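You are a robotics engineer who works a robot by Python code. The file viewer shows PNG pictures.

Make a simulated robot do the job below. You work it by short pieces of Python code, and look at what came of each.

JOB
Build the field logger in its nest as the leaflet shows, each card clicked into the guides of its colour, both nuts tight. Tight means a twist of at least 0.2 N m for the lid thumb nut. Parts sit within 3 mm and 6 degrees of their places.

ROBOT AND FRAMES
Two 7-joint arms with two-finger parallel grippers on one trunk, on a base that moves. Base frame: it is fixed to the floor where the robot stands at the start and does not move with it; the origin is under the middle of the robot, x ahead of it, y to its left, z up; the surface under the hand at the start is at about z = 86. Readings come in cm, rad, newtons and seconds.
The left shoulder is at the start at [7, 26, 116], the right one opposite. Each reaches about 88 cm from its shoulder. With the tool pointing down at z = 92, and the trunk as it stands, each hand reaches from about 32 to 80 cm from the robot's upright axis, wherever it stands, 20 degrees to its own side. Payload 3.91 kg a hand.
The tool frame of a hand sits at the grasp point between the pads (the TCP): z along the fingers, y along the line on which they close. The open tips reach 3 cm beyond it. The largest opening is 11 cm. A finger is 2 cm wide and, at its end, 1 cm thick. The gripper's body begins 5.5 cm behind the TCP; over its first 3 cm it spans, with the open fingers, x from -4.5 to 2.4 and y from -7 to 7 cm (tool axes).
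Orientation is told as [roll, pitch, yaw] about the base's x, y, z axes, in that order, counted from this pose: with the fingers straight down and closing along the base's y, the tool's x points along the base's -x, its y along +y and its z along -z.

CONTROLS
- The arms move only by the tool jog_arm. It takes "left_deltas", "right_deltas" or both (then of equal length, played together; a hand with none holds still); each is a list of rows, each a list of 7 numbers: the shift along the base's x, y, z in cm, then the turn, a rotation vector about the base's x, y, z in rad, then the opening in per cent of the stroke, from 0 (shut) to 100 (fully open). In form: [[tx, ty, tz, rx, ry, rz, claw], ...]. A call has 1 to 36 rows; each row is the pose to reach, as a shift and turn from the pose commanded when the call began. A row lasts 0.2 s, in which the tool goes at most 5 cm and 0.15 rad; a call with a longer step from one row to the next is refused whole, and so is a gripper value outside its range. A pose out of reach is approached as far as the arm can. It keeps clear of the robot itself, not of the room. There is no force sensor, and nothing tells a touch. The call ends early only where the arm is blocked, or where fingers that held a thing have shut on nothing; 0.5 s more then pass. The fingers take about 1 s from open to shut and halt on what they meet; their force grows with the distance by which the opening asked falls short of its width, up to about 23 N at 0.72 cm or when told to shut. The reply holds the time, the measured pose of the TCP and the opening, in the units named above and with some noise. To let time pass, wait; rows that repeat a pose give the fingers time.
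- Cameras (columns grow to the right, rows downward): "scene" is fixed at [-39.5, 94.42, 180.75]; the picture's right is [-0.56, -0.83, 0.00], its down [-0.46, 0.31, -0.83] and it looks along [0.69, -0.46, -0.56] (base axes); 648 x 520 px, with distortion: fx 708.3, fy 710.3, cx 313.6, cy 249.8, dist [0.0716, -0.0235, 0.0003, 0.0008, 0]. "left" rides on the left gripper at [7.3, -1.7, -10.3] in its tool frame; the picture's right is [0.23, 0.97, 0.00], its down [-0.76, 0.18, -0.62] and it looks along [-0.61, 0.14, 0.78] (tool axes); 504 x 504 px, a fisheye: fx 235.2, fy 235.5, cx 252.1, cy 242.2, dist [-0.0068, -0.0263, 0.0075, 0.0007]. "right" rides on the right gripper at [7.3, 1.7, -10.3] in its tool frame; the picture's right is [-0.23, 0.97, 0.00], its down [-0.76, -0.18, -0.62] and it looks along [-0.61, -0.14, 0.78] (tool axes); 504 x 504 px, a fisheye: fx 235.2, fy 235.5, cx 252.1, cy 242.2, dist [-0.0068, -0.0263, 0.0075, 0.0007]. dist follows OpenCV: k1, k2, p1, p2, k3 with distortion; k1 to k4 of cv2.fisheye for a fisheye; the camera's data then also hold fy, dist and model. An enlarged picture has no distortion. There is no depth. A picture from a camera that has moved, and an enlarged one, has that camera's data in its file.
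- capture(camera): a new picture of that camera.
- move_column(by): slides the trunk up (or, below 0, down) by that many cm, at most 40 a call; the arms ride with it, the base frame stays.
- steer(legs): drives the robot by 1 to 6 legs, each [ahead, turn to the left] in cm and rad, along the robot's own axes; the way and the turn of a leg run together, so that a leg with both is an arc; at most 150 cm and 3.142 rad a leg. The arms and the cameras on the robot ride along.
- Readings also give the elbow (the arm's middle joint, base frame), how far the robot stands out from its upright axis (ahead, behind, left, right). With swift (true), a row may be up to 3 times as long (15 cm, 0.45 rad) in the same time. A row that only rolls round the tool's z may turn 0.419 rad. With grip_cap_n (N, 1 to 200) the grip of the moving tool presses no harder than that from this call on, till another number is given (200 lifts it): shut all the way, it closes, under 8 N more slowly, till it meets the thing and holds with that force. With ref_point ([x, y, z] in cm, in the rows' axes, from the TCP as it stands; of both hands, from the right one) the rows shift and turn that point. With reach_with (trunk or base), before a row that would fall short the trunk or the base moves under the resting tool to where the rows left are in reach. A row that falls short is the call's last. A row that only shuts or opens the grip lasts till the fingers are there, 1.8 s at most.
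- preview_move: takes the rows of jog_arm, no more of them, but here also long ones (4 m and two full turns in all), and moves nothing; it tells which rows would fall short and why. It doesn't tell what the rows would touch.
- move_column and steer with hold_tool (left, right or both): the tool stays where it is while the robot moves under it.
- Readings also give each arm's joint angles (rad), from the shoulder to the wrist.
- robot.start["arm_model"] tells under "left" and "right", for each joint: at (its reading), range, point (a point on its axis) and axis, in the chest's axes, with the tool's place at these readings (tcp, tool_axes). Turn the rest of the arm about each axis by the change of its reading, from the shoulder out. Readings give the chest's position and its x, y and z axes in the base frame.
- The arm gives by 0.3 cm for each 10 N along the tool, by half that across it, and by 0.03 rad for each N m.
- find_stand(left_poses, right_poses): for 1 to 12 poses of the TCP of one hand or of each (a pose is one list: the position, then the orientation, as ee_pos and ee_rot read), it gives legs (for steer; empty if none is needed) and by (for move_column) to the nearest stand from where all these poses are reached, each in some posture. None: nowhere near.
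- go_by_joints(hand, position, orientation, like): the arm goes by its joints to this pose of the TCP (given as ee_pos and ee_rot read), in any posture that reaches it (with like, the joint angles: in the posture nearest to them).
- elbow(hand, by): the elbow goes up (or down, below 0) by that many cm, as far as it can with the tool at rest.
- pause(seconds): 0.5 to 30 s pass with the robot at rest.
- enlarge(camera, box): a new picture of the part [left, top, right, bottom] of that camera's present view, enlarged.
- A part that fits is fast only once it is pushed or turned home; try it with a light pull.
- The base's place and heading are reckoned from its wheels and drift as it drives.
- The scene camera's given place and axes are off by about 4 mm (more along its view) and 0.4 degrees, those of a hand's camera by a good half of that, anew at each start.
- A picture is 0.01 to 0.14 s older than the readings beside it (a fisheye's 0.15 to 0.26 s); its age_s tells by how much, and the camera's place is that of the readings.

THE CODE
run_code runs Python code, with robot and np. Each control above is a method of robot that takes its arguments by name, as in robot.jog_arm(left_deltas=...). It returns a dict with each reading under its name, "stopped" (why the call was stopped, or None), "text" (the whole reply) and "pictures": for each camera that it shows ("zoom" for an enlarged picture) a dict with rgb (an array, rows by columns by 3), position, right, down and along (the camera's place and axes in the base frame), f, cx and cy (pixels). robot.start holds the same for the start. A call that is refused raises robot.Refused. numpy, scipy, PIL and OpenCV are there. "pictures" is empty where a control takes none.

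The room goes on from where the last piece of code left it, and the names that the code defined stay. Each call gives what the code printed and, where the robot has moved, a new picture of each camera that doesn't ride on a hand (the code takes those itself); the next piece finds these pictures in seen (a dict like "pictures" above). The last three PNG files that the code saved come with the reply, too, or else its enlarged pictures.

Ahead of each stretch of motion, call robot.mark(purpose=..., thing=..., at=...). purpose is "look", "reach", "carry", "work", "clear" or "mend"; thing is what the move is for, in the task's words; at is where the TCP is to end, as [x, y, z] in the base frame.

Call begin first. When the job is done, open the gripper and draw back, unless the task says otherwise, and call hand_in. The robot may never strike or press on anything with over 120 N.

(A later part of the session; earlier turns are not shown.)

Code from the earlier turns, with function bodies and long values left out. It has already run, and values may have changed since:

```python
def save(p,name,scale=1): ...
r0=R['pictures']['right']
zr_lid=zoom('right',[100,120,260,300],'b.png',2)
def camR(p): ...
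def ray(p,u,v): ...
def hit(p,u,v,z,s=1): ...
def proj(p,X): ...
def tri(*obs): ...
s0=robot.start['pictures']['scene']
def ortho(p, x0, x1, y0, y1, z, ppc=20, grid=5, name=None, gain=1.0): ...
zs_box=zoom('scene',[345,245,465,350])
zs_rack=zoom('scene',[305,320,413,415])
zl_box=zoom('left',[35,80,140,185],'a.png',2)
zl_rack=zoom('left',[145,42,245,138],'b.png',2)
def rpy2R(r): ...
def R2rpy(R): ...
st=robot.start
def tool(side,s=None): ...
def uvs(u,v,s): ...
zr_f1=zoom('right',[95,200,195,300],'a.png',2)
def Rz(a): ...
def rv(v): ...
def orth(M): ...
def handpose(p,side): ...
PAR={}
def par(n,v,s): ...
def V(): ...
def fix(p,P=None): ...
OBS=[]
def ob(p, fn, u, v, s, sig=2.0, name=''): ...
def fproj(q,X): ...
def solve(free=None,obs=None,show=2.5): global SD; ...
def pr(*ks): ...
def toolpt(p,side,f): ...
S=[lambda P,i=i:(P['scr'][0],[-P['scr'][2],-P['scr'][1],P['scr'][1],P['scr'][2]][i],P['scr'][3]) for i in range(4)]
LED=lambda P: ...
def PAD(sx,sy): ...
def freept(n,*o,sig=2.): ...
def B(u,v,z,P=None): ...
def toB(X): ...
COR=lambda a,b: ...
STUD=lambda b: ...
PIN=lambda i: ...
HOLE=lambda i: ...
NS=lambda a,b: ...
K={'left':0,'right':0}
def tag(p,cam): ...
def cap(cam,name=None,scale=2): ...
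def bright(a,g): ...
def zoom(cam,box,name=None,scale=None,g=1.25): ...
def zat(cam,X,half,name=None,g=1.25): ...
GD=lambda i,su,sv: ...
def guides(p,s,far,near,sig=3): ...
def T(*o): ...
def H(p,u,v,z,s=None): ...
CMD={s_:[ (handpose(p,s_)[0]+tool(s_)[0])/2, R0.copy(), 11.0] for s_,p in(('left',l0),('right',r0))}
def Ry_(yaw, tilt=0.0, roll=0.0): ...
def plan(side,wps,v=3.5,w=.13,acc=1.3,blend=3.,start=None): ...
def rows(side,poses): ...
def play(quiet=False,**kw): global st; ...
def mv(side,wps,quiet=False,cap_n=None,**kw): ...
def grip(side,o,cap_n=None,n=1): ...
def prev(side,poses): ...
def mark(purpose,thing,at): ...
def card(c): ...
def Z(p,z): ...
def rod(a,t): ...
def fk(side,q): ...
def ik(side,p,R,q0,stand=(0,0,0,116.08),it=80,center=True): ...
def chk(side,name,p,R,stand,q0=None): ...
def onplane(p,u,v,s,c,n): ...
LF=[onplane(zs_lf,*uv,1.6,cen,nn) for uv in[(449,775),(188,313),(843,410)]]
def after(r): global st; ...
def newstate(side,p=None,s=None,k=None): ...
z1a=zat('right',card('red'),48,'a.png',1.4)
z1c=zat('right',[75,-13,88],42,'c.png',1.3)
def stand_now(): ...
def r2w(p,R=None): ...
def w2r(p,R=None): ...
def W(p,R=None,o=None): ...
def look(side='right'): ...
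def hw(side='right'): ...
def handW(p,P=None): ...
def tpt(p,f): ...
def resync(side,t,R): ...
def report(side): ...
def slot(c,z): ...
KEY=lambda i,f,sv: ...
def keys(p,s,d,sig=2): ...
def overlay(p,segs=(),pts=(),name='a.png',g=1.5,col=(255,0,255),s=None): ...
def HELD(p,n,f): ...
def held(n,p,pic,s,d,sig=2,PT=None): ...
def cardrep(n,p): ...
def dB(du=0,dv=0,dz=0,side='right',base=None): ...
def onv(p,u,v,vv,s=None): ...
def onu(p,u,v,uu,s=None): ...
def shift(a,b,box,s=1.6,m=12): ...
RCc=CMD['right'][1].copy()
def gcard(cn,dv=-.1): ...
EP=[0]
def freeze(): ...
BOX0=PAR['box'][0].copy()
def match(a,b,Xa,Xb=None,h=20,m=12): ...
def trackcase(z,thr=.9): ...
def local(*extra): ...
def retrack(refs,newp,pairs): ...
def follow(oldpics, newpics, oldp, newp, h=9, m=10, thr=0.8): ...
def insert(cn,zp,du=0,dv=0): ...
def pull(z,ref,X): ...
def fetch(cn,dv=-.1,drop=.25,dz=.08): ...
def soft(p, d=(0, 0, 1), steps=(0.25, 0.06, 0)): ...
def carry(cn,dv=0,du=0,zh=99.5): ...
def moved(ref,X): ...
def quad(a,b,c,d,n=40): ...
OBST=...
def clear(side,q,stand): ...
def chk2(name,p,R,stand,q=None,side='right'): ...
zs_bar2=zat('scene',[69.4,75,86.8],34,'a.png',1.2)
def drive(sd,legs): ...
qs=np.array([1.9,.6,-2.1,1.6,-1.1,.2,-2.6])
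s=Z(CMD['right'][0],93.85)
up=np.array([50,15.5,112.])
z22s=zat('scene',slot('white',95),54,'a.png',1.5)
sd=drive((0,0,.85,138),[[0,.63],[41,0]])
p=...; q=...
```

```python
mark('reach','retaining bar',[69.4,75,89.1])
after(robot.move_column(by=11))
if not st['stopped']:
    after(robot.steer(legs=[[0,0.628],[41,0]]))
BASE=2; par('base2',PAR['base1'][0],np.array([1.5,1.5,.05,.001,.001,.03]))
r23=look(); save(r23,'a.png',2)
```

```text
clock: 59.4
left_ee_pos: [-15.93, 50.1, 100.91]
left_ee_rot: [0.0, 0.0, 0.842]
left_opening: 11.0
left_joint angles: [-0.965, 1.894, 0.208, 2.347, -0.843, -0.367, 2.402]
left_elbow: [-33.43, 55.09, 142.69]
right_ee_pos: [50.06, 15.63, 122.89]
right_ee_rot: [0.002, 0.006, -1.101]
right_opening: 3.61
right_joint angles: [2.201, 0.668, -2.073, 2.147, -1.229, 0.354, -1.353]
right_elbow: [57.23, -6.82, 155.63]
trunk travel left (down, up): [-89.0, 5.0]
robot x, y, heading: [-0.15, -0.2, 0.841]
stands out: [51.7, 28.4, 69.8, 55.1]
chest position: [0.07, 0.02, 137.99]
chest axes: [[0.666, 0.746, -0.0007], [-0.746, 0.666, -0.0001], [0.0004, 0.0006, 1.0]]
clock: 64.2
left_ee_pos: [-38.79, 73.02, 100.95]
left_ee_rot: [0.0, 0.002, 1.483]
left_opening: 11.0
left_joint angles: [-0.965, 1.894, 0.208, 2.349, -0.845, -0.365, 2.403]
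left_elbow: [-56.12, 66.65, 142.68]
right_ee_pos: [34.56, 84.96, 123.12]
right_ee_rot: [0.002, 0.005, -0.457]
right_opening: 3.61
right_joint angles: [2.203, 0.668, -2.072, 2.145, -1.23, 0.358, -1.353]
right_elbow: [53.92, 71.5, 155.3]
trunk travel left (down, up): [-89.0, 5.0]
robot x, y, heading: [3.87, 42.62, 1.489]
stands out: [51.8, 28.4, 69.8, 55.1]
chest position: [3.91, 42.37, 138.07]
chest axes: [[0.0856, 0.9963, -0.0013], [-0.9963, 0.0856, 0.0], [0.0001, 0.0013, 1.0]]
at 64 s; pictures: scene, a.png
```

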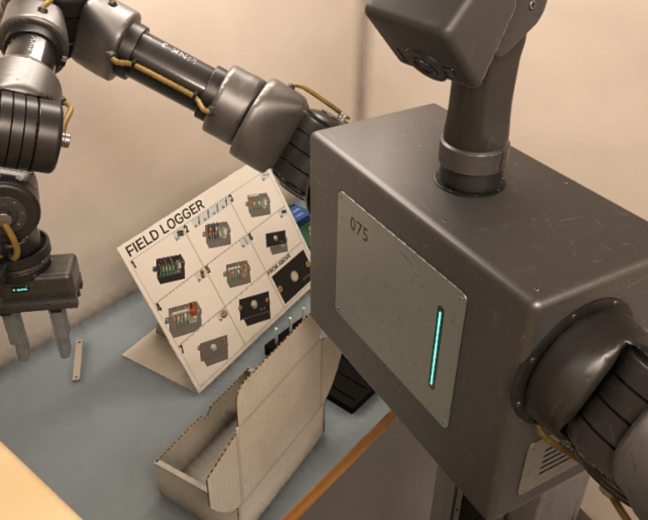

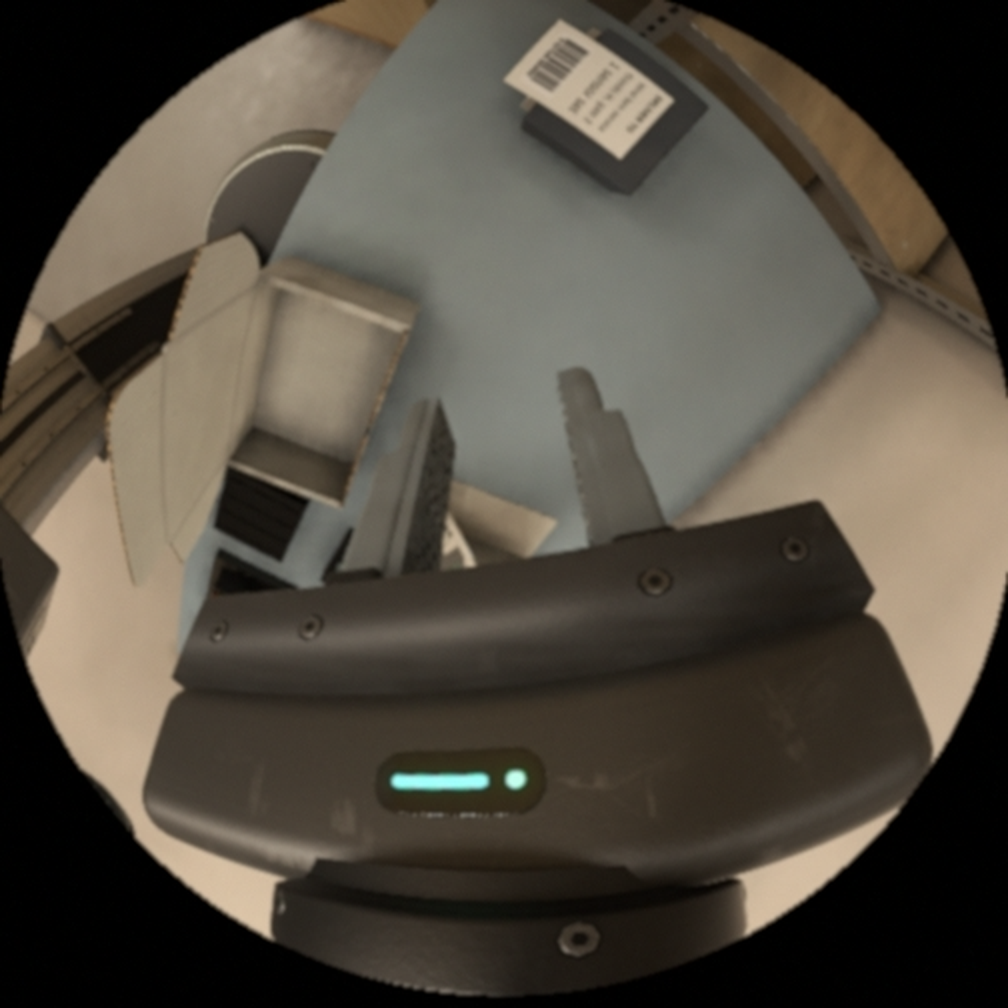

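```python
z23s=zoom('scene',[0,255,120,385],'a.png',g=1.5)
z23a=zat('right',[64,70,86],50,'b.png',1.3)
z23b=zat('right',[36,62,90],70,'c.png',1.3)
```

```text
at 64 s; pictures: a.png, b.png, c.png
```

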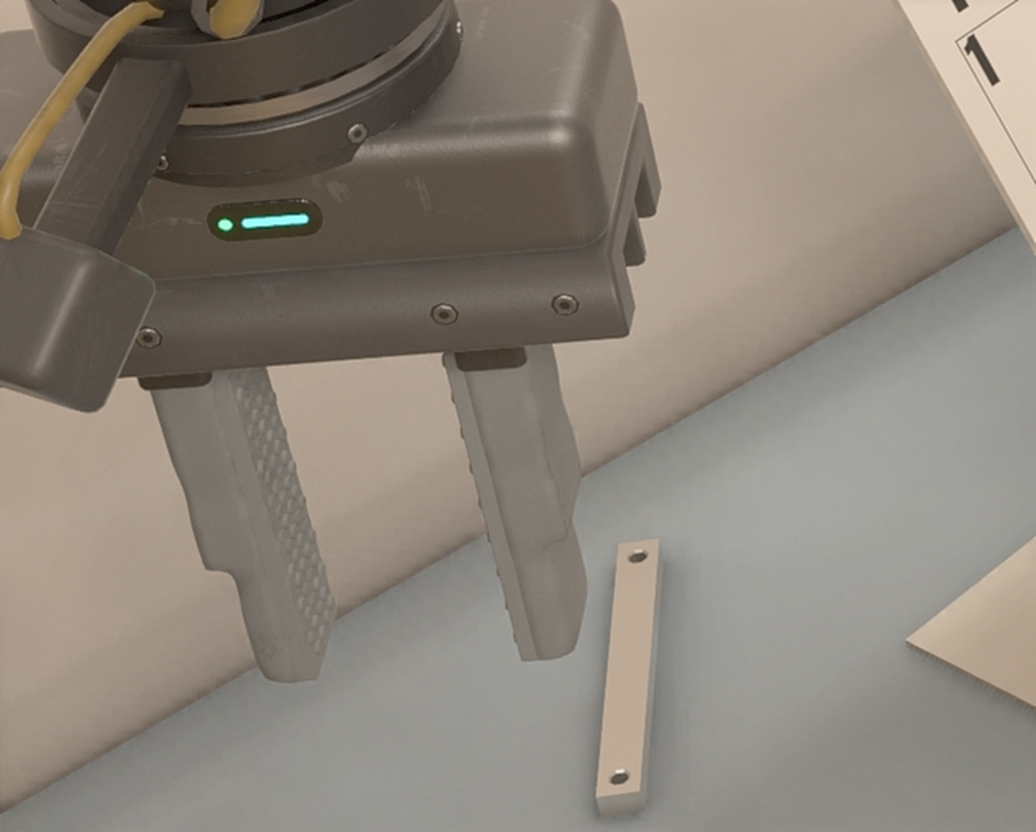

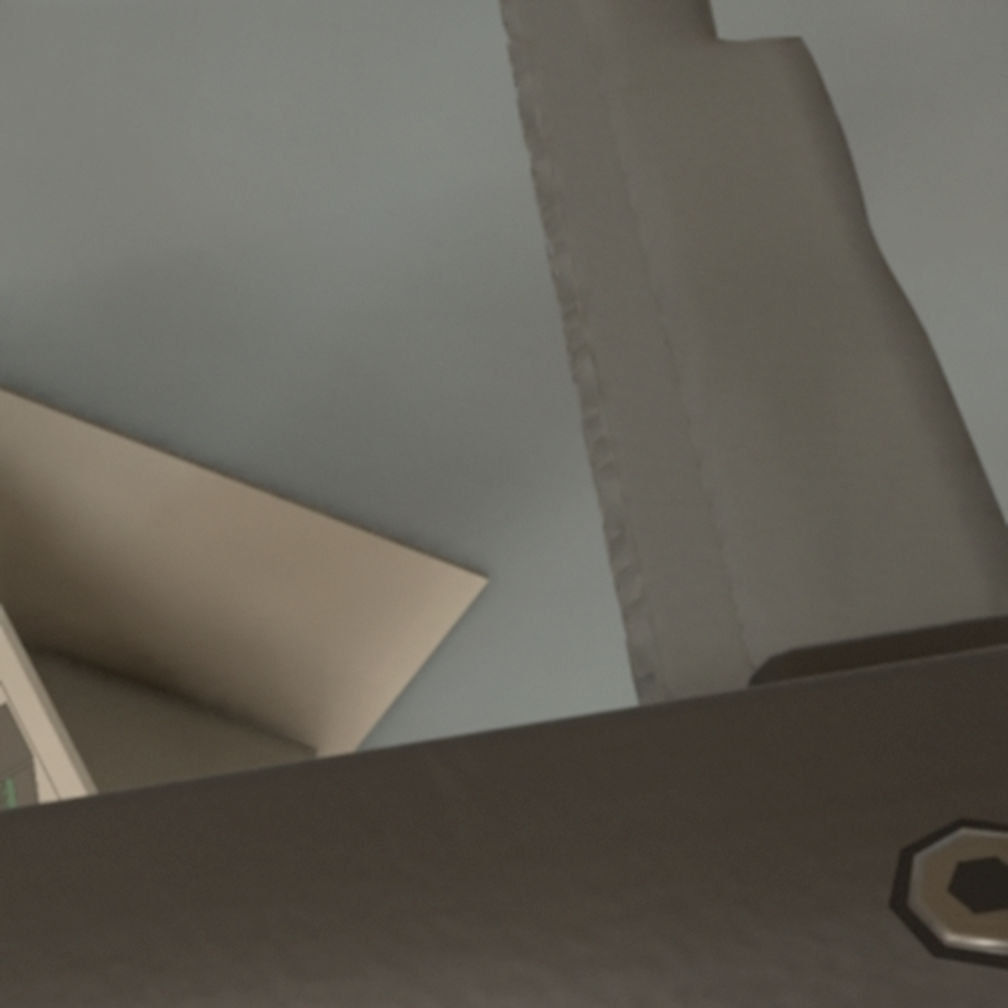

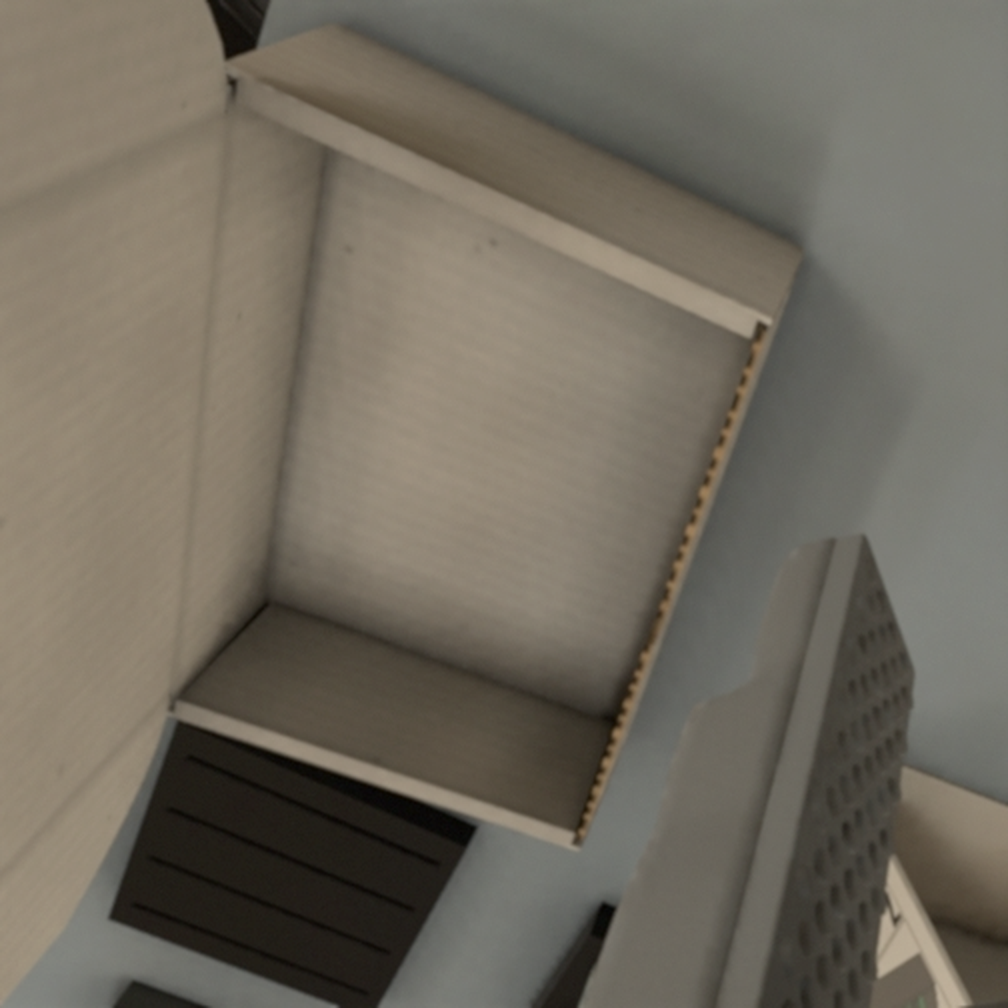

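```python
freeze()
for f,uv in [(S[0],(565,305)),(S[1],(443,314)),(S[2],(148,338)),(LED,(225.5,224.5))]: ob(z23s,tpt(r23,f),*uv,1.6,2,'tool')
par('foot',[66.4,67.7,86.15],np.array([5,5,.15]));ob(z23s,'foot',906,640,1.6);ob(z23a,'foot',489,578,2)
freept('rackNR',(zs_rack,871,389,1.6),(zl_rack,210,306,2),(z1a,377,177,2),(z23b,110,918,2))
solve(free={'base2','foot','rackNR','n_right%d'%K['right']},obs=OBS[EP[-1]:]);pr('base2','foot','rackNR')
# bar: centre of top face x,y,z, yaw ; half length, half width, thickness, half hole spacing
par('bar',[69.4,75,86.8,-.375],np.array([5,5,.15,.3]));par('bdim',[5.5,.6,.75,4.82],np.array([.5,.2,.3,.02]))
BR=lambda f:(lambda P:P['bar'][:3]+Rz(P['bar'][3])@np.array(f(P['bdim'])))
BP=dict(FL=lambda d:(d[0],d[1],0),FR=lambda d:(d[0],-d[1],0),NL=lambda d:(-d[0],d[1],0),NR=lambda d:(-d[0],-d[1],0),NLb=lambda d:(-d[0],d[1],-d[2]),NRb=lambda d:(-d[0],-d[1],-d[2]),hF=lambda d:(d[3],0,0),hN=lambda d:(-d[3],0,0))
for k,uv in dict(FL=(474,138),FR=(570,127),NL=(421,733),NR=(524,719),NLb=(433,782),NRb=(536,766),hF=(518,168),hN=(476,687)).items(): ob(zs_bar2,BR(BP[k]),*uv,1.6,2,k)
solve(free={'bar','bdim'},obs=OBS[EP[-1]:]);pr('bar','bdim')
bar=PAR['bar'][0]; RB=Ry_(bar[3])
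pb=soft(plan('right',[W([57,79,103],Ry_(-.4),3.6),W(Z(bar,95.5),RB),W(Z(bar,91.5),RB)],blend=[8,2],v=3.5,acc=.9))
prev('right',pb)
q=np.array(st['right_joint angles']);sd=stand_now();sw=(*r2w([sd[0],sd[1],0])[0][:2],sd[2]+PAR['base2'][0][5],sd[3]);print(sw)
for p,R,o in pb[::2]: q=ik('right',p,R,q,sd,30)[0];print(p,q.round(2),clear('right',q,sw))
```

```text
rms 0.35542983363904845
base2 [-0.334, -0.0624, 0.0437, -0.0007, -0.0005, 0.0076] +- [0.1292, 0.0857, 0.0468, 0.0008, 0.0009, 0.0021]
foot [66.5347, 67.9335, 86.1973] +- [0.1526, 0.0702, 0.1392]
rackNR [33.8469, 26.1823, 87.6428] +- [0.0266, 0.0357, 0.0619]
rms 0.3273406744774212
bar [69.4456, 75.2955, 86.8205, -0.3743] +- [0.1709, 0.0305, 0.1466, 0.0017]
bdim [5.5331, 0.6033, 0.8011, 4.827] +- [0.0212, 0.0098, 0.0316, 0.0166]
every row is in reach
(np.float64(3.397517337168431), np.float64(41.91160903585305), np.float64(1.4966250044505964), 138.07)
[ 35.023  84.841 122.72 ] [ 2.25  0.66 -2.17  2.15 -1.15  0.36 -1.36] {'leaflet': 33.2, 'carton': 15.2, 'back': 19.5, 'rwall': 75.9}
[ 37.933  84.093 120.205] [ 2.22  0.74 -2.21  2.17 -1.17  0.29 -1.43] {'leaflet': 29.7, 'carton': 15.2, 'back': 17.4, 'rwall': 75.9}
[ 42.953  82.802 115.867] [ 2.13  0.88 -2.23  2.16 -1.2   0.17 -1.59] {'leaflet': 24.0, 'carton': 15.2, 'back': 14.2, 'rwall': 75.9}
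[ 48.097  81.479 111.421] [ 2.02  1.03 -2.23  2.1  -1.23  0.06 -1.79] {'leaflet': 18.2, 'carton': 15.2, 'back': 11.9, 'rwall': 75.9}
[ 53.25   80.151 106.988] [ 1.89  1.15 -2.19  1.99 -1.22 -0.02 -2.02] {'leaflet': 12.4, 'carton': 15.2, 'back': 10.7, 'rwall': 75.9}
[ 58.6    78.686 102.843] [ 1.74  1.25 -2.13  1.84 -1.17 -0.05 -2.26] {'leaflet': 7.4, 'carton': 15.2, 'back': 10.2, 'rwall': 75.9}
[64.215 77.026 99.145] [ 1.59  1.31 -2.08  1.67 -1.08 -0.04 -2.49] {'leaflet': 4.6, 'carton': 15.2, 'back': 7.8, 'rwall': 75.9}
[69.596 75.382 95.612] [ 1.46  1.32 -2.06  1.46 -0.97  0.03 -2.68] {'leaflet': 5.6, 'carton': 15.2, 'back': 3.3, 'rwall': 75.9}
[70.254 75.182 92.025] [ 1.34  1.27 -2.06  1.37 -0.87  0.06 -2.7 ] {'leaflet': 5.7, 'carton': 15.2, 'back': 2.8, 'rwall': 75.9}
[70.254 75.183 91.55 ] [ 1.32  1.27 -2.05  1.36 -0.86  0.06 -2.7 ] {'leaflet': 5.8, 'carton': 15.2, 'back': 2.8, 'rwall': 75.9}
at 64 s; pictures: scene
```

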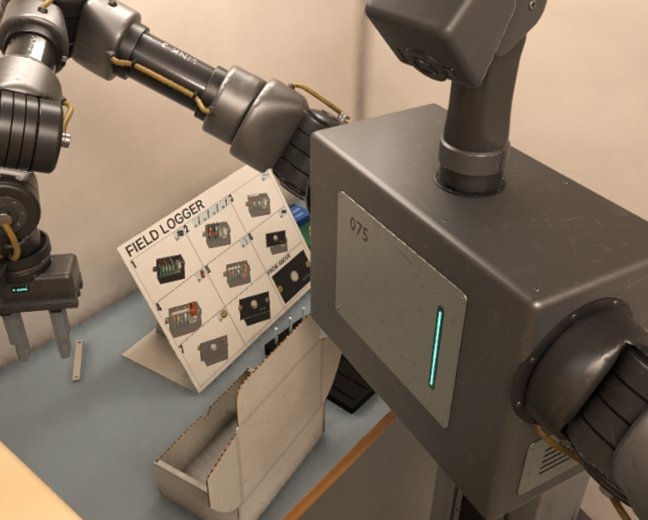

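```python
mark('reach','retaining bar',Z(bar,89.1))
play(right=pb)
r24=look(); z24a=zat('right',bar+Rz(bar[3])@[-1.5,0,0],80,'a.png',1.3); z24s=zat('scene',Z(bar,92),65,'b.png',1.4)
print(clear('right',st['right_joint angles'],sw))
```

```text
right t=68.4 pos [70.34 75.14 91.51] box [38.458 53.49  -1.291] err [ 0.086 -0.043  0.02 ] rerr [0.0037, -0.0001, -0.004] open 3.61 q [1.428, 1.246, -2.211, 1.375, -0.794, 0.089, -2.66] elb [66.63, 58.04, 134.3] chest 138.0
Traceback (most recent call last):
  File "code60", line 4, in <module>
    r24=look(); z24a=zat('right',bar+Rz(bar[3])@[-1.5,0,0],80,'a.png',1.3); z24s=zat('scene',Z(bar,92),65,'b.png',1.4)
                                 ~~~^~~~~~~~~~~~~~~~~~~~~~
ValueError: operands could not be broadcast together with shapes (4,) (3,)
at 68 s; pictures: scene
```

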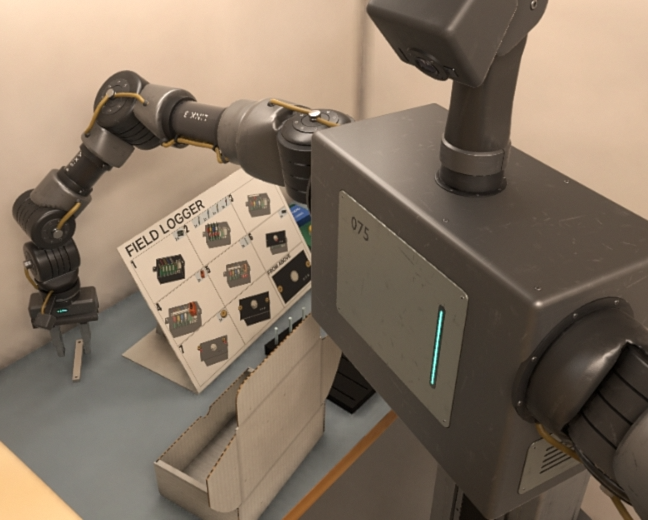

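```python
z24a=zat('right',bar[:3]+Rz(bar[3])@[-1.,0,0],75,'a.png',1.3); z24s=zat('scene',Z(bar,92),65,'b.png',1.4)
print(clear('right',st['right_joint angles'],sw))
```

```text
{'leaflet': 5.9, 'carton': 15.2, 'back': 2.8, 'rwall': 75.9}
at 68 s; pictures: a.png, b.png
```

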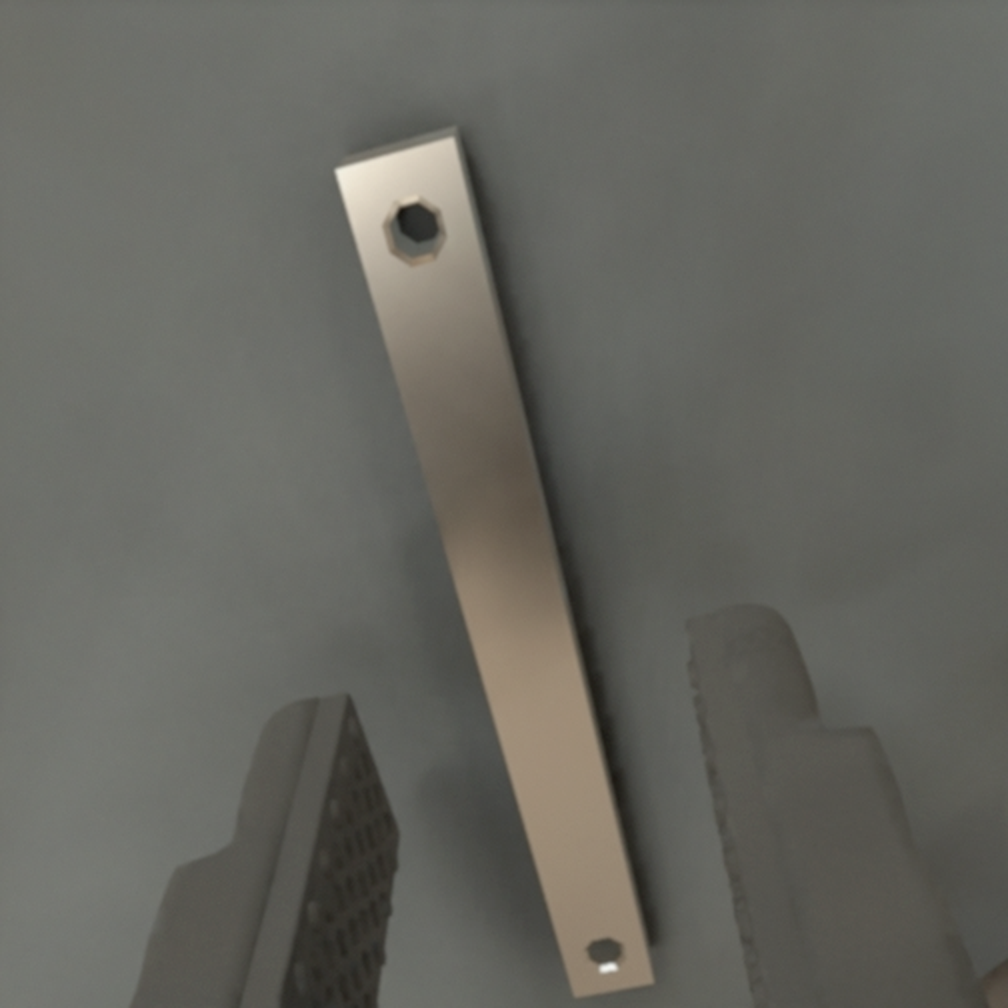

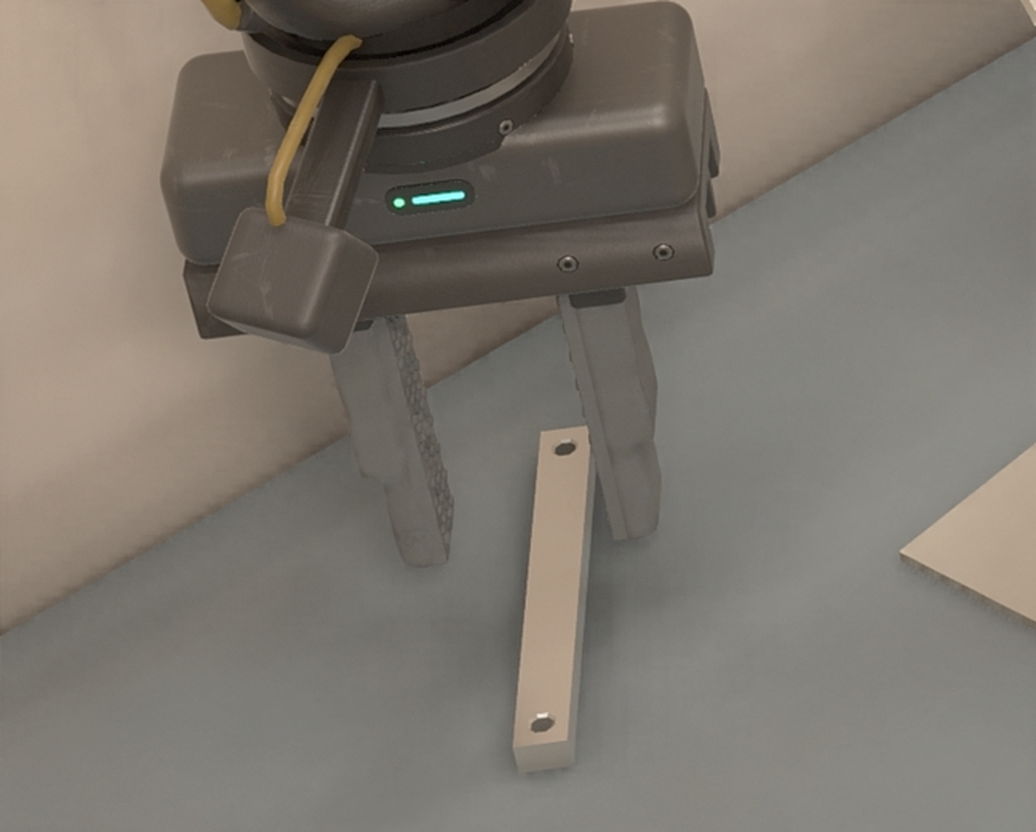

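```python
for k,uv in dict(NR=(334,170),NL=(455,136),NLb=(456,125),FR=(574,998),FL=(654,984),hN=(415,231),hF=(606,955)).items(): ob(z24a,BR(BP[k]),*uv,2,2,k)
for f,uv in [(S[0],(663,252)),(S[1],(568,264)),(LED,(399,202.5))]: ob(z24s,tpt(r24,f),*uv,1.6,2,'tool')
solve(free={'bar','bdim','base2','foot','rackNR','n_right%d'%K['right'],'n_right%d'%r23['k']},obs=OBS[EP[-1]:]);pr('bar','bdim','base2')
t_,R_=handW(r24);bar=PAR['bar'][0];print(t_,R2rpy(R_),'bar in tool',R_.T@(bar[:3]-t_))
```

```text
rms 0.3778878580362793
bar [69.4968, 75.2883, 86.7801, -0.3745] +- [0.0856, 0.0177, 0.0739, 0.0014]
bdim [5.541, 0.6067, 0.8, 4.8346] +- [0.015, 0.0073, 0.0296, 0.0137]
base2 [-0.2787, -0.0116, 0.0535, -0.0007, -0.0001, 0.0091] +- [0.1044, 0.0488, 0.0444, 0.0007, 0.0008, 0.0013]
[69.553 75.348 91.481] [ 0.002 -0.001 -0.377] bar in tool [ 0.034 -0.087  4.7  ]
at 68 s; pictures: none, as the robot has not moved
```

```python
resync('right',t_,R_)
g=Z(bar,t_[2]-2.35)
p=plan('right',[W(g,RB)],v=1.0,acc=.4); p.append((p[-1][0],p[-1][1],0))
play(right=p)
r25=look(); z25a=zat('right',bar[:3]+Rz(bar[3])@[-1.,0,0],85,'a.png',1.3); z25s=zat('scene',Z(bar,92),65,'b.png',1.4)
for legs in([[-42,0],[0,-.64]],[[-37,0],[0,-.64]],[[-37,0],[0,-.75]],[[-34,0],[0,-.8]]):
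  for zt in (138,131):
    sd=drive(sw[:3]+(zt,),legs);print(legs,np.round(sd,2));q=np.array([1.7,.6,-2.1,2.1,-1.1,-.1,-1.1])
    for n,p,yw in [('bar',B(3.3,2.2,2),-1.29),('p3',Z(PAR['p3'][0],94),-1.29),('holes hi',Z(B(-3.6,-6.9,0),103),-1.29),('studR',B(0,-9.6,4),-1),('lid',[51.5,-12,91],-1.29),('lid hi',[51.5,-12,101],-1.29),('nut1',[56,-27,89.3],-1.29),('batt',[75,-14,93],-1.29),('nut2',[84,.5,89.3],-1.29)]:
        q,e,m,el=ik('right',p,Ry_(yw),q,sd);print('   %-9s e %.2f m %.2f'%(n,e,m),q.round(2),el.round(),clear('right',q,sd)['rwall'])
```

```text
resync [ 0.143 -0.032 -0.023] [0.0017, -0.0019, -0.0042]
right t=70.5 pos [70.21 75.18 89.08] box [38.333 53.652 -3.717] err [-0.129  0.087 -0.038] rerr [-0.0009, 0.0021, -0.0006] open 1.12 q [1.349, 1.203, -2.211, 1.321, -0.724, 0.11, -2.651] elb [66.2, 59.23, 132.77] chest 138.0
[[-42, 0], [0, -0.64]] [  0.29   0.03   0.86 138.  ]
   bar       e 0.00 m 0.42 [ 1.47  0.63 -2.08  1.87 -1.05 -0.24 -1.37] [ 61.  -1. 133.] 20.7
   p3        e 0.00 m 0.19 [ 1.38 -0.18 -2.37  0.48 -0.98  0.55 -1.66] [ 41.  21. 129.] 20.7
   holes hi  e 0.00 m 0.11 [ 1.7   0.82 -2.19  2.4  -1.13 -0.32 -1.08] [ 62.  -8. 140.] 15.7
   studR     e 0.00 m 0.33 [ 1.47  0.96 -2.09  2.18 -1.09 -0.38 -1.71] [ 62. -13. 134.] 10.6
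   lid       e 0.00 m 0.38 [ 0.99  1.4  -1.87  2.13 -0.82 -0.5  -2.02] [ 57. -30. 132.] -4.6
   lid hi    e 0.00 m 0.14 [ 1.21  1.54 -1.73  2.37 -1.21 -0.37 -1.8 ] [ 56. -34. 136.] -5.4
   nut1      e 0.00 m 0.52 [ 0.7   1.64 -1.85  1.87 -0.43 -0.22 -2.48] [ 53. -37. 137.] -5.2
   batt      e 0.00 m 0.45 [ 1.19  1.3  -1.79  1.28 -0.98  0.06 -2.55] [ 59. -26. 132.] -1.1
   nut2      e 0.00 m 0.08 [ 1.2   0.62 -2.48  0.32 -0.64  0.81 -2.28] [ 59.  -3. 124.] 18.5
[[-42, 0], [0, -0.64]] [  0.29   0.03   0.86 131.  ]
   bar       e 0.00 m 0.38 [ 1.67  0.64 -2.13  2.01 -1.08 -0.13 -1.25] [ 61.  -1. 133.] 20.7
   p3        e 0.00 m 0.32 [ 1.54 -0.08 -2.2   0.73 -1.1   0.43 -1.64] [ 45.  20. 128.] 20.7
   holes hi  e 0.00 m 0.00 [ 1.96  0.81 -2.23  2.51 -1.14 -0.13 -0.98] [ 61.  -9. 140.] 15.1
   studR     e 0.00 m 0.18 [ 1.73  0.96 -2.17  2.33 -1.16 -0.24 -1.57] [ 62. -13. 133.] 10.3
   lid       e 0.00 m 0.21 [ 1.27  1.5  -1.92  2.3  -1.08 -0.43 -1.87] [ 56. -33. 128.] -6.2
   lid hi    e 0.30 m 0.00 [ 1.29  1.59 -1.48  2.51 -1.46 -0.14 -1.65] [ 55. -35. 131.] -4.4
   nut1      e 0.00 m 0.49 [ 0.87  1.81 -1.8   2.03 -0.67 -0.21 -2.47] [ 50. -40. 134.] -3.9
   batt      e 0.00 m 0.29 [ 1.39  1.38 -1.79  1.4  -1.18  0.03 -2.54] [ 59. -28. 129.] -3.2
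   nut2      e 0.00 m 0.33 [ 1.41  0.76 -2.24  0.58 -0.97  0.54 -2.53] [ 62.  -6. 124.] 17.5
[[-37, 0], [0, -0.64]] [  0.66   5.01   0.86 138.  ]
   bar       e 0.00 m 0.41 [ 1.45  0.75 -2.08  2.   -1.06 -0.32 -1.37] [ 62.  -0. 133.] 23.0
   p3        e 0.00 m 0.40 [ 1.43  0.07 -2.07  0.94 -1.07  0.17 -1.61] [ 49.  21. 131.] 25.4
   holes hi  e 0.00 m 0.01 [ 1.69  0.95 -2.23  2.5  -1.16 -0.4  -1.11] [ 63.  -8. 139.] 15.7
   studR     e 0.00 m 0.25 [ 1.42  1.1  -2.07  2.27 -1.1  -0.44 -1.78] [ 62. -14. 134.] 10.1
   lid       e 0.00 m 0.38 [ 0.89  1.52 -1.86  2.13 -0.69 -0.49 -2.18] [ 55. -29. 134.] -3.0
   lid hi    e 0.00 m 0.15 [ 0.88  1.7  -1.51  2.37 -1.05 -0.37 -1.99] [ 53. -32. 139.] -5.5
   nut1      e 0.00 m 0.45 [ 0.49  1.68 -1.8   1.81 -0.27 -0.14 -2.55] [ 53. -32. 139.] -5.5
   batt      e 0.00 m 0.36 [ 1.03  1.38 -1.64  1.28 -0.97  0.07 -2.64] [ 58. -24. 133.] 0.9
   nut2      e 0.00 m 0.29 [ 1.22  0.76 -2.28  0.46 -0.77  0.64 -2.49] [ 61.  -2. 126.] 18.5
[[-37, 0], [0, -0.64]] [  0.66   5.01   0.86 131.  ]
   bar       e 0.00 m 0.36 [ 1.67  0.76 -2.14  2.15 -1.11 -0.2  -1.24] [ 62.  -0. 132.] 22.8
   p3        e 0.00 m 0.39 [ 1.6   0.11 -2.12  1.14 -1.08  0.25 -1.49] [ 51.  21. 130.] 25.4
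   holes hi  e 6.32 m 0.00 [ 2.    0.94 -2.29  2.51 -1.17 -0.18 -1.01] [ 62.  -9. 139.] 14.9
   studR     e 0.00 m 0.09 [ 1.73  1.11 -2.18  2.42 -1.2  -0.3  -1.63] [ 62. -14. 132.] 9.8
   lid       e 0.00 m 0.21 [ 1.15  1.65 -1.87  2.3  -0.97 -0.43 -2.05] [ 53. -32. 130.] -5.3
   lid hi    e 0.00 m 0.02 [ 0.47  1.85 -0.95  2.49 -1.09 -0.2  -1.88] [ 52. -33. 139.] -5.4
   nut1      e 0.00 m 0.47 [ 0.37  1.85 -1.6   1.97 -0.35 -0.11 -2.53] [ 51. -33. 138.] -6.0
   batt      e 0.00 m 0.24 [ 0.92  1.47 -1.26  1.38 -1.22  0.   -2.66] [ 57. -27. 128.] -1.3
   nut2      e 0.00 m 0.39 [ 1.43  0.9  -2.17  0.73 -0.98  0.44 -2.57] [ 62.  -6. 126.] 17.1
[[-37, 0], [0, -0.75]] [  0.66   5.01   0.75 138.  ]
   bar       e 0.00 m 0.42 [ 1.47  0.59 -2.09  1.91 -1.05 -0.26 -1.41] [ 60.  -1. 133.] 22.6
   p3        e 0.00 m 0.25 [ 1.4  -0.16 -2.16  0.65 -1.07  0.32 -1.74] [ 44.  21. 130.] 23.2
   holes hi  e 0.00 m 0.10 [ 1.69  0.8  -2.2   2.42 -1.13 -0.33 -1.16] [ 61.  -9. 140.] 15.0
   studR     e 0.00 m 0.32 [ 1.47  0.93 -2.09  2.19 -1.09 -0.39 -1.79] [ 61. -14. 134.] 10.1
   lid       e 0.00 m 0.42 [ 1.03  1.38 -1.87  2.1  -0.84 -0.47 -2.13] [ 54. -31. 132.] -4.5
   lid hi    e 0.00 m 0.18 [ 1.27  1.52 -1.76  2.33 -1.21 -0.34 -1.92] [ 52. -34. 136.] -6.0
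   nut1      e 0.00 m 0.42 [ 0.78  1.61 -1.84  1.8  -0.52 -0.18 -2.59] [ 50. -37. 136.] -4.2
   batt      e 0.00 m 0.39 [ 1.31  1.2  -1.94  1.22 -0.96  0.11 -2.61] [ 58. -24. 133.] 1.1
   nut2      e 1.83 m 0.00 [ 1.18  0.53 -2.57  0.23 -0.53  0.92 -2.22] [ 57.  -2. 123.] 18.9
[[-37, 0], [0, -0.75]] [  0.66   5.01   0.75 131.  ]
   bar       e 0.00 m 0.38 [ 1.67  0.6  -2.13  2.05 -1.08 -0.15 -1.29] [ 61.  -1. 133.] 22.4
   p3        e 0.00 m 0.32 [ 1.57 -0.09 -2.14  0.9  -1.1   0.34 -1.61] [ 47.  20. 129.] 23.2
   holes hi  e 0.97 m 0.00 [ 1.96  0.79 -2.23  2.51 -1.13 -0.14 -1.06] [ 60. -10. 140.] 14.5
   studR     e 0.00 m 0.18 [ 1.73  0.94 -2.17  2.34 -1.15 -0.25 -1.65] [ 61. -14. 133.] 9.8
   lid       e 0.00 m 0.25 [ 1.31  1.48 -1.93  2.27 -1.09 -0.4  -1.99] [ 53. -33. 128.] -6.0
   lid hi    e 0.01 m 0.00 [ 1.46  1.57 -1.63  2.47 -1.47 -0.13 -1.78] [ 51. -35. 130.] -5.1
   nut1      e 0.00 m 0.43 [ 0.98  1.77 -1.79  1.95 -0.77 -0.17 -2.57] [ 46. -40. 133.] -4.6
   batt      e 0.00 m 0.33 [ 1.53  1.29 -1.98  1.34 -1.13  0.09 -2.6 ] [ 57. -26. 129.] -1.0
   nut2      e 0.00 m 0.25 [ 1.41  0.65 -2.32  0.51 -0.94  0.63 -2.56] [ 60.  -4. 124.] 18.5
[[-34, 0], [0, -0.8]] [  0.88   8.01   0.7  138.  ]
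   bar       e 0.00 m 0.41 [ 1.47  0.6  -2.09  1.94 -1.05 -0.28 -1.44] [ 60.  -1. 133.] 22.5
   p3        e 0.00 m 0.29 [ 1.41 -0.11 -2.1   0.79 -1.09  0.22 -1.72] [ 46.  21. 130.] 25.2
   holes hi  e 0.00 m 0.08 [ 1.69  0.81 -2.2   2.44 -1.14 -0.34 -1.21] [ 61.  -9. 140.] 14.5
   studR     e 0.00 m 0.31 [ 1.47  0.95 -2.09  2.2  -1.09 -0.39 -1.84] [ 60. -15. 134.] 9.8
   lid       e 0.00 m 0.44 [ 1.03  1.4  -1.87  2.08 -0.84 -0.45 -2.21] [ 52. -31. 132.] -3.9
   lid hi    e 0.00 m 0.20 [ 1.25  1.53 -1.73  2.31 -1.21 -0.33 -2.01] [ 50. -34. 136.] -6.1
   nut1      e 0.00 m 0.35 [ 0.79  1.6  -1.82  1.76 -0.55 -0.14 -2.65] [ 48. -36. 136.] -5.1
   batt      e 0.00 m 0.36 [ 1.34  1.17 -2.01  1.18 -0.94  0.15 -2.64] [ 57. -23. 133.] 2.6
   nut2      e 4.04 m 0.00 [ 1.17  0.5  -2.57  0.2  -0.47  0.95 -2.19] [ 57.  -1. 122.] 19.2
[[-34, 0], [0, -0.8]] [  0.88   8.01   0.7  131.  ]
   bar       e 0.00 m 0.38 [ 1.67  0.6  -2.13  2.08 -1.08 -0.16 -1.31] [ 60.  -1. 133.] 22.3
   p3        e 0.00 m 0.34 [ 1.58 -0.07 -2.12  1.02 -1.09  0.29 -1.58] [ 49.  21. 130.] 25.2
   holes hi  e 2.07 m 0.00 [ 1.96  0.81 -2.25  2.51 -1.13 -0.15 -1.11] [ 60. -10. 140.] 14.1
   studR     e 0.00 m 0.17 [ 1.73  0.96 -2.18  2.35 -1.16 -0.25 -1.71] [ 60. -15. 133.] 9.5
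   lid       e 0.00 m 0.27 [ 1.31  1.5  -1.92  2.24 -1.08 -0.38 -2.07] [ 51. -33. 128.] -5.6
   lid hi    e 0.00 m 0.01 [ 1.36  1.59 -1.53  2.44 -1.46 -0.13 -1.88] [ 49. -35. 131.] -5.8
   nut1      e 0.00 m 0.37 [ 0.91  1.75 -1.72  1.91 -0.77 -0.13 -2.64] [ 45. -39. 133.] -4.3
   batt      e 0.00 m 0.35 [ 1.55  1.25 -2.02  1.31 -1.12  0.11 -2.64] [ 57. -25. 129.] 0.5
   nut2      e 0.00 m 0.21 [ 1.41  0.62 -2.36  0.49 -0.92  0.66 -2.58] [ 60.  -3. 124.] 18.5
at 71 s; pictures: scene, a.png, b.png
```

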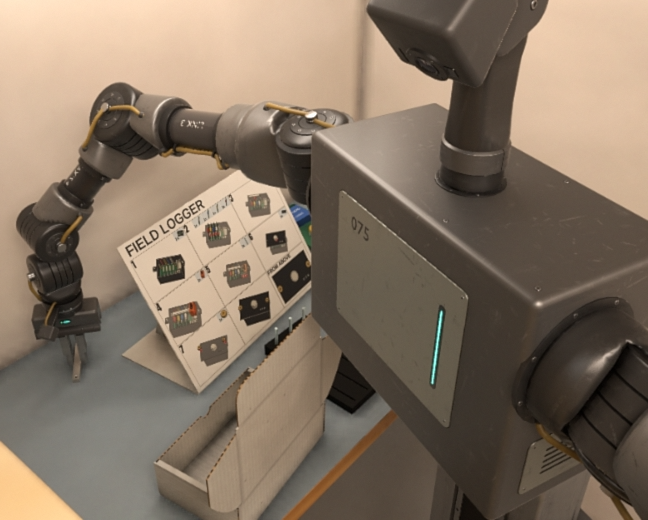

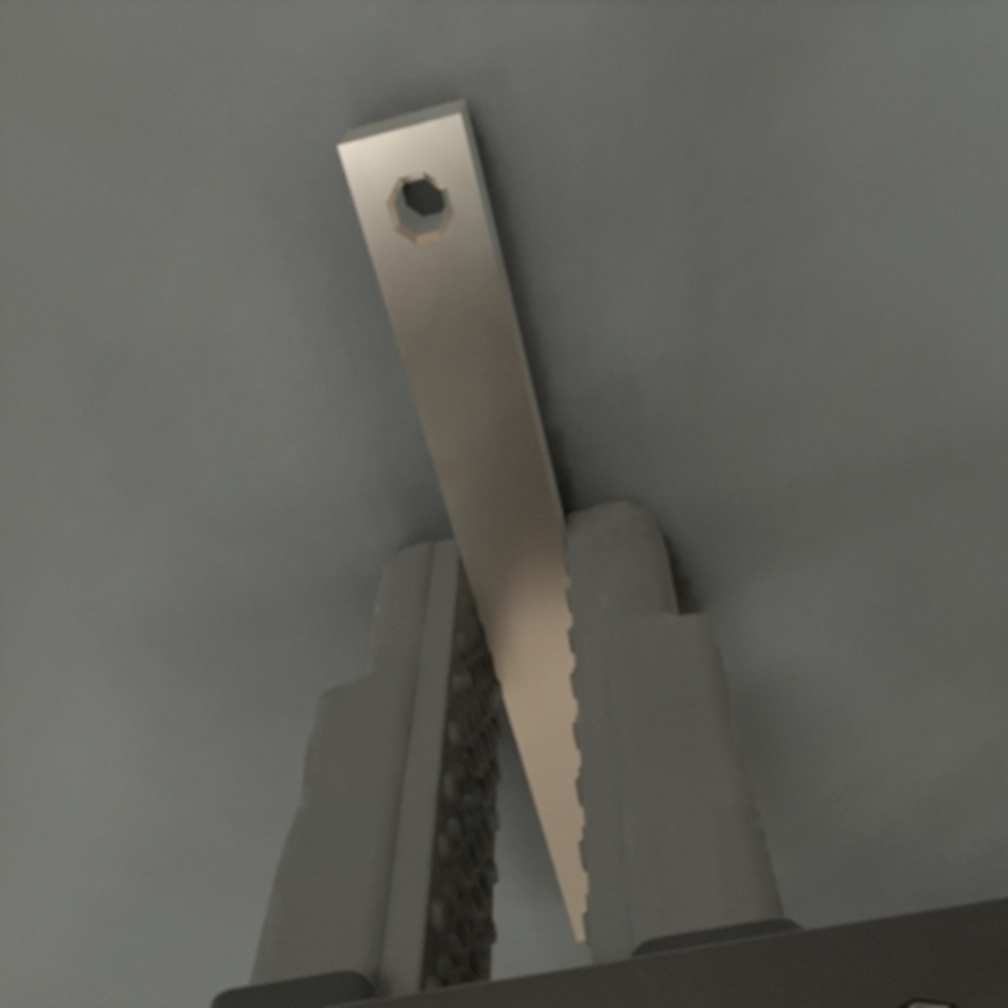

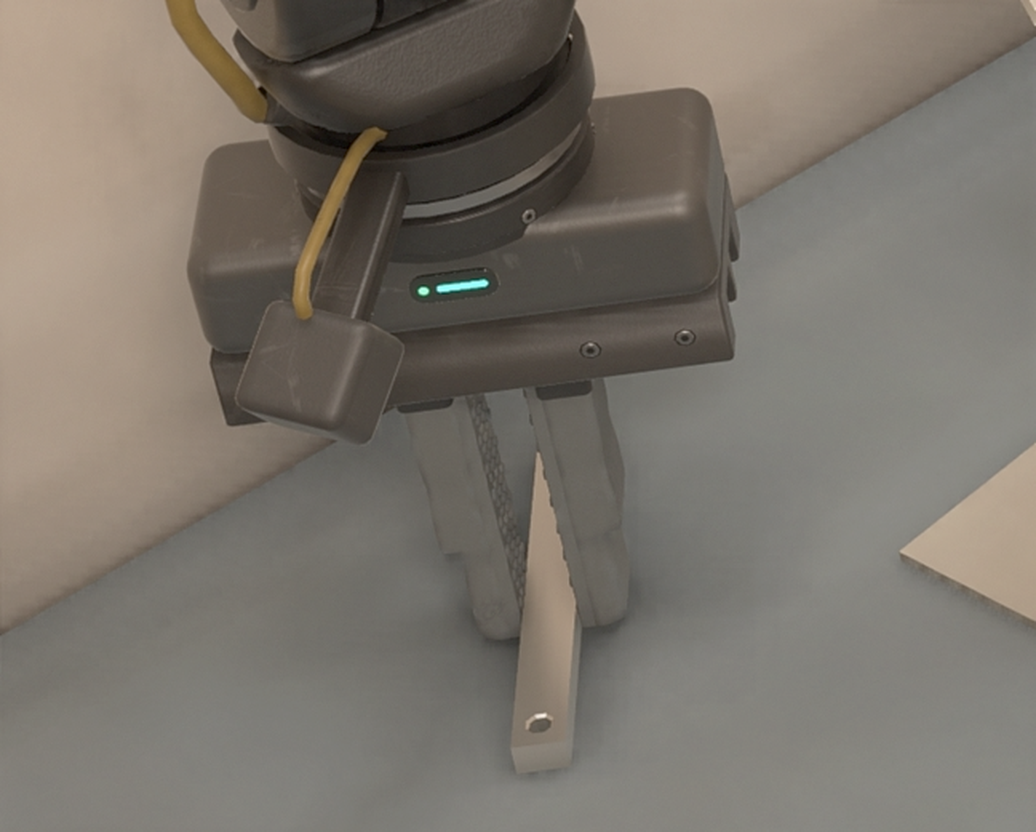

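```python
Tb=lambda X:(np.array(X)@Rz(BOX0[3]))
print('floor crease',[Tb(H(p,*uv,0)) for p,uv in[(zl_box,(418,0)),(zl_box,(607,450)),(z1c,(646,0)),(z1c,(680,540)),(r0,(232,58)),(r0,(345,212))]])
print('table right edge',[Tb(H(zr_lid,*uv,86)) for uv in[(42,430),(365,715),(605,918)]],Tb(H(zr_f1,0,62,86)),Tb(H(zr_f1,478,445,86)))
zs_n1=tag(dict(zs_box),'scene')
print('nut1',Tb([55.9,-27.03,87.6]),'lid',Tb([51.5,-12,88]),'batt',Tb([75,-14,88]),'nut2',Tb([84,.5,88]),'nest',Tb(BOX0[:3]))
print('back edge',Tb(H(z24s,0,635,86)),Tb(H(z24s,1036,38,86)))
for uu in (96.5,98,100): print('room corner',[Tb(onplane(s0,*uv,1,Rz(BOX0[3])@[uu,0,0],Rz(BOX0[3])[:,0])) for uv in[(364,0),(361,95)]])
```

```text
floor crease [array([-20.126, -46.268,   0.   ]), array([ 10.994, -46.596,   0.   ]), array([-17.241, -45.982,   0.   ]), array([ 36.961, -46.36 ,   0.   ]), array([-40.016, -46.297,   0.   ]), array([ 25.121, -45.954,   0.   ])]
table right edge [array([ 35.322, -45.217,  86.   ]), array([ 52.253, -45.559,  86.   ]), array([ 70.177, -45.402,  86.   ])] [ 38.306 -46.019  86.   ] [ 52.491 -45.328  86.   ]
nut1 [ 46.261 -41.416  87.6  ] lid [ 46.183 -25.756  88.   ] batt [ 68.217 -34.168  88.   ] nut2 [ 80.871 -22.717  88.   ] nest [49.097 -0.433 92.81 ]
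back edge [96.757 62.337 86.   ] [96.711 31.875 86.   ]
room corner [array([ 96.5  , -45.527, 131.414]), array([ 96.5  , -46.014, 106.701])]
room corner [array([ 98.   , -47.564, 130.739]), array([ 98.   , -48.058, 105.682])]
room corner [array([100.   , -50.28 , 129.839]), array([100.   , -50.783, 104.323])]
at 71 s; pictures: none, as the robot has not moved
```

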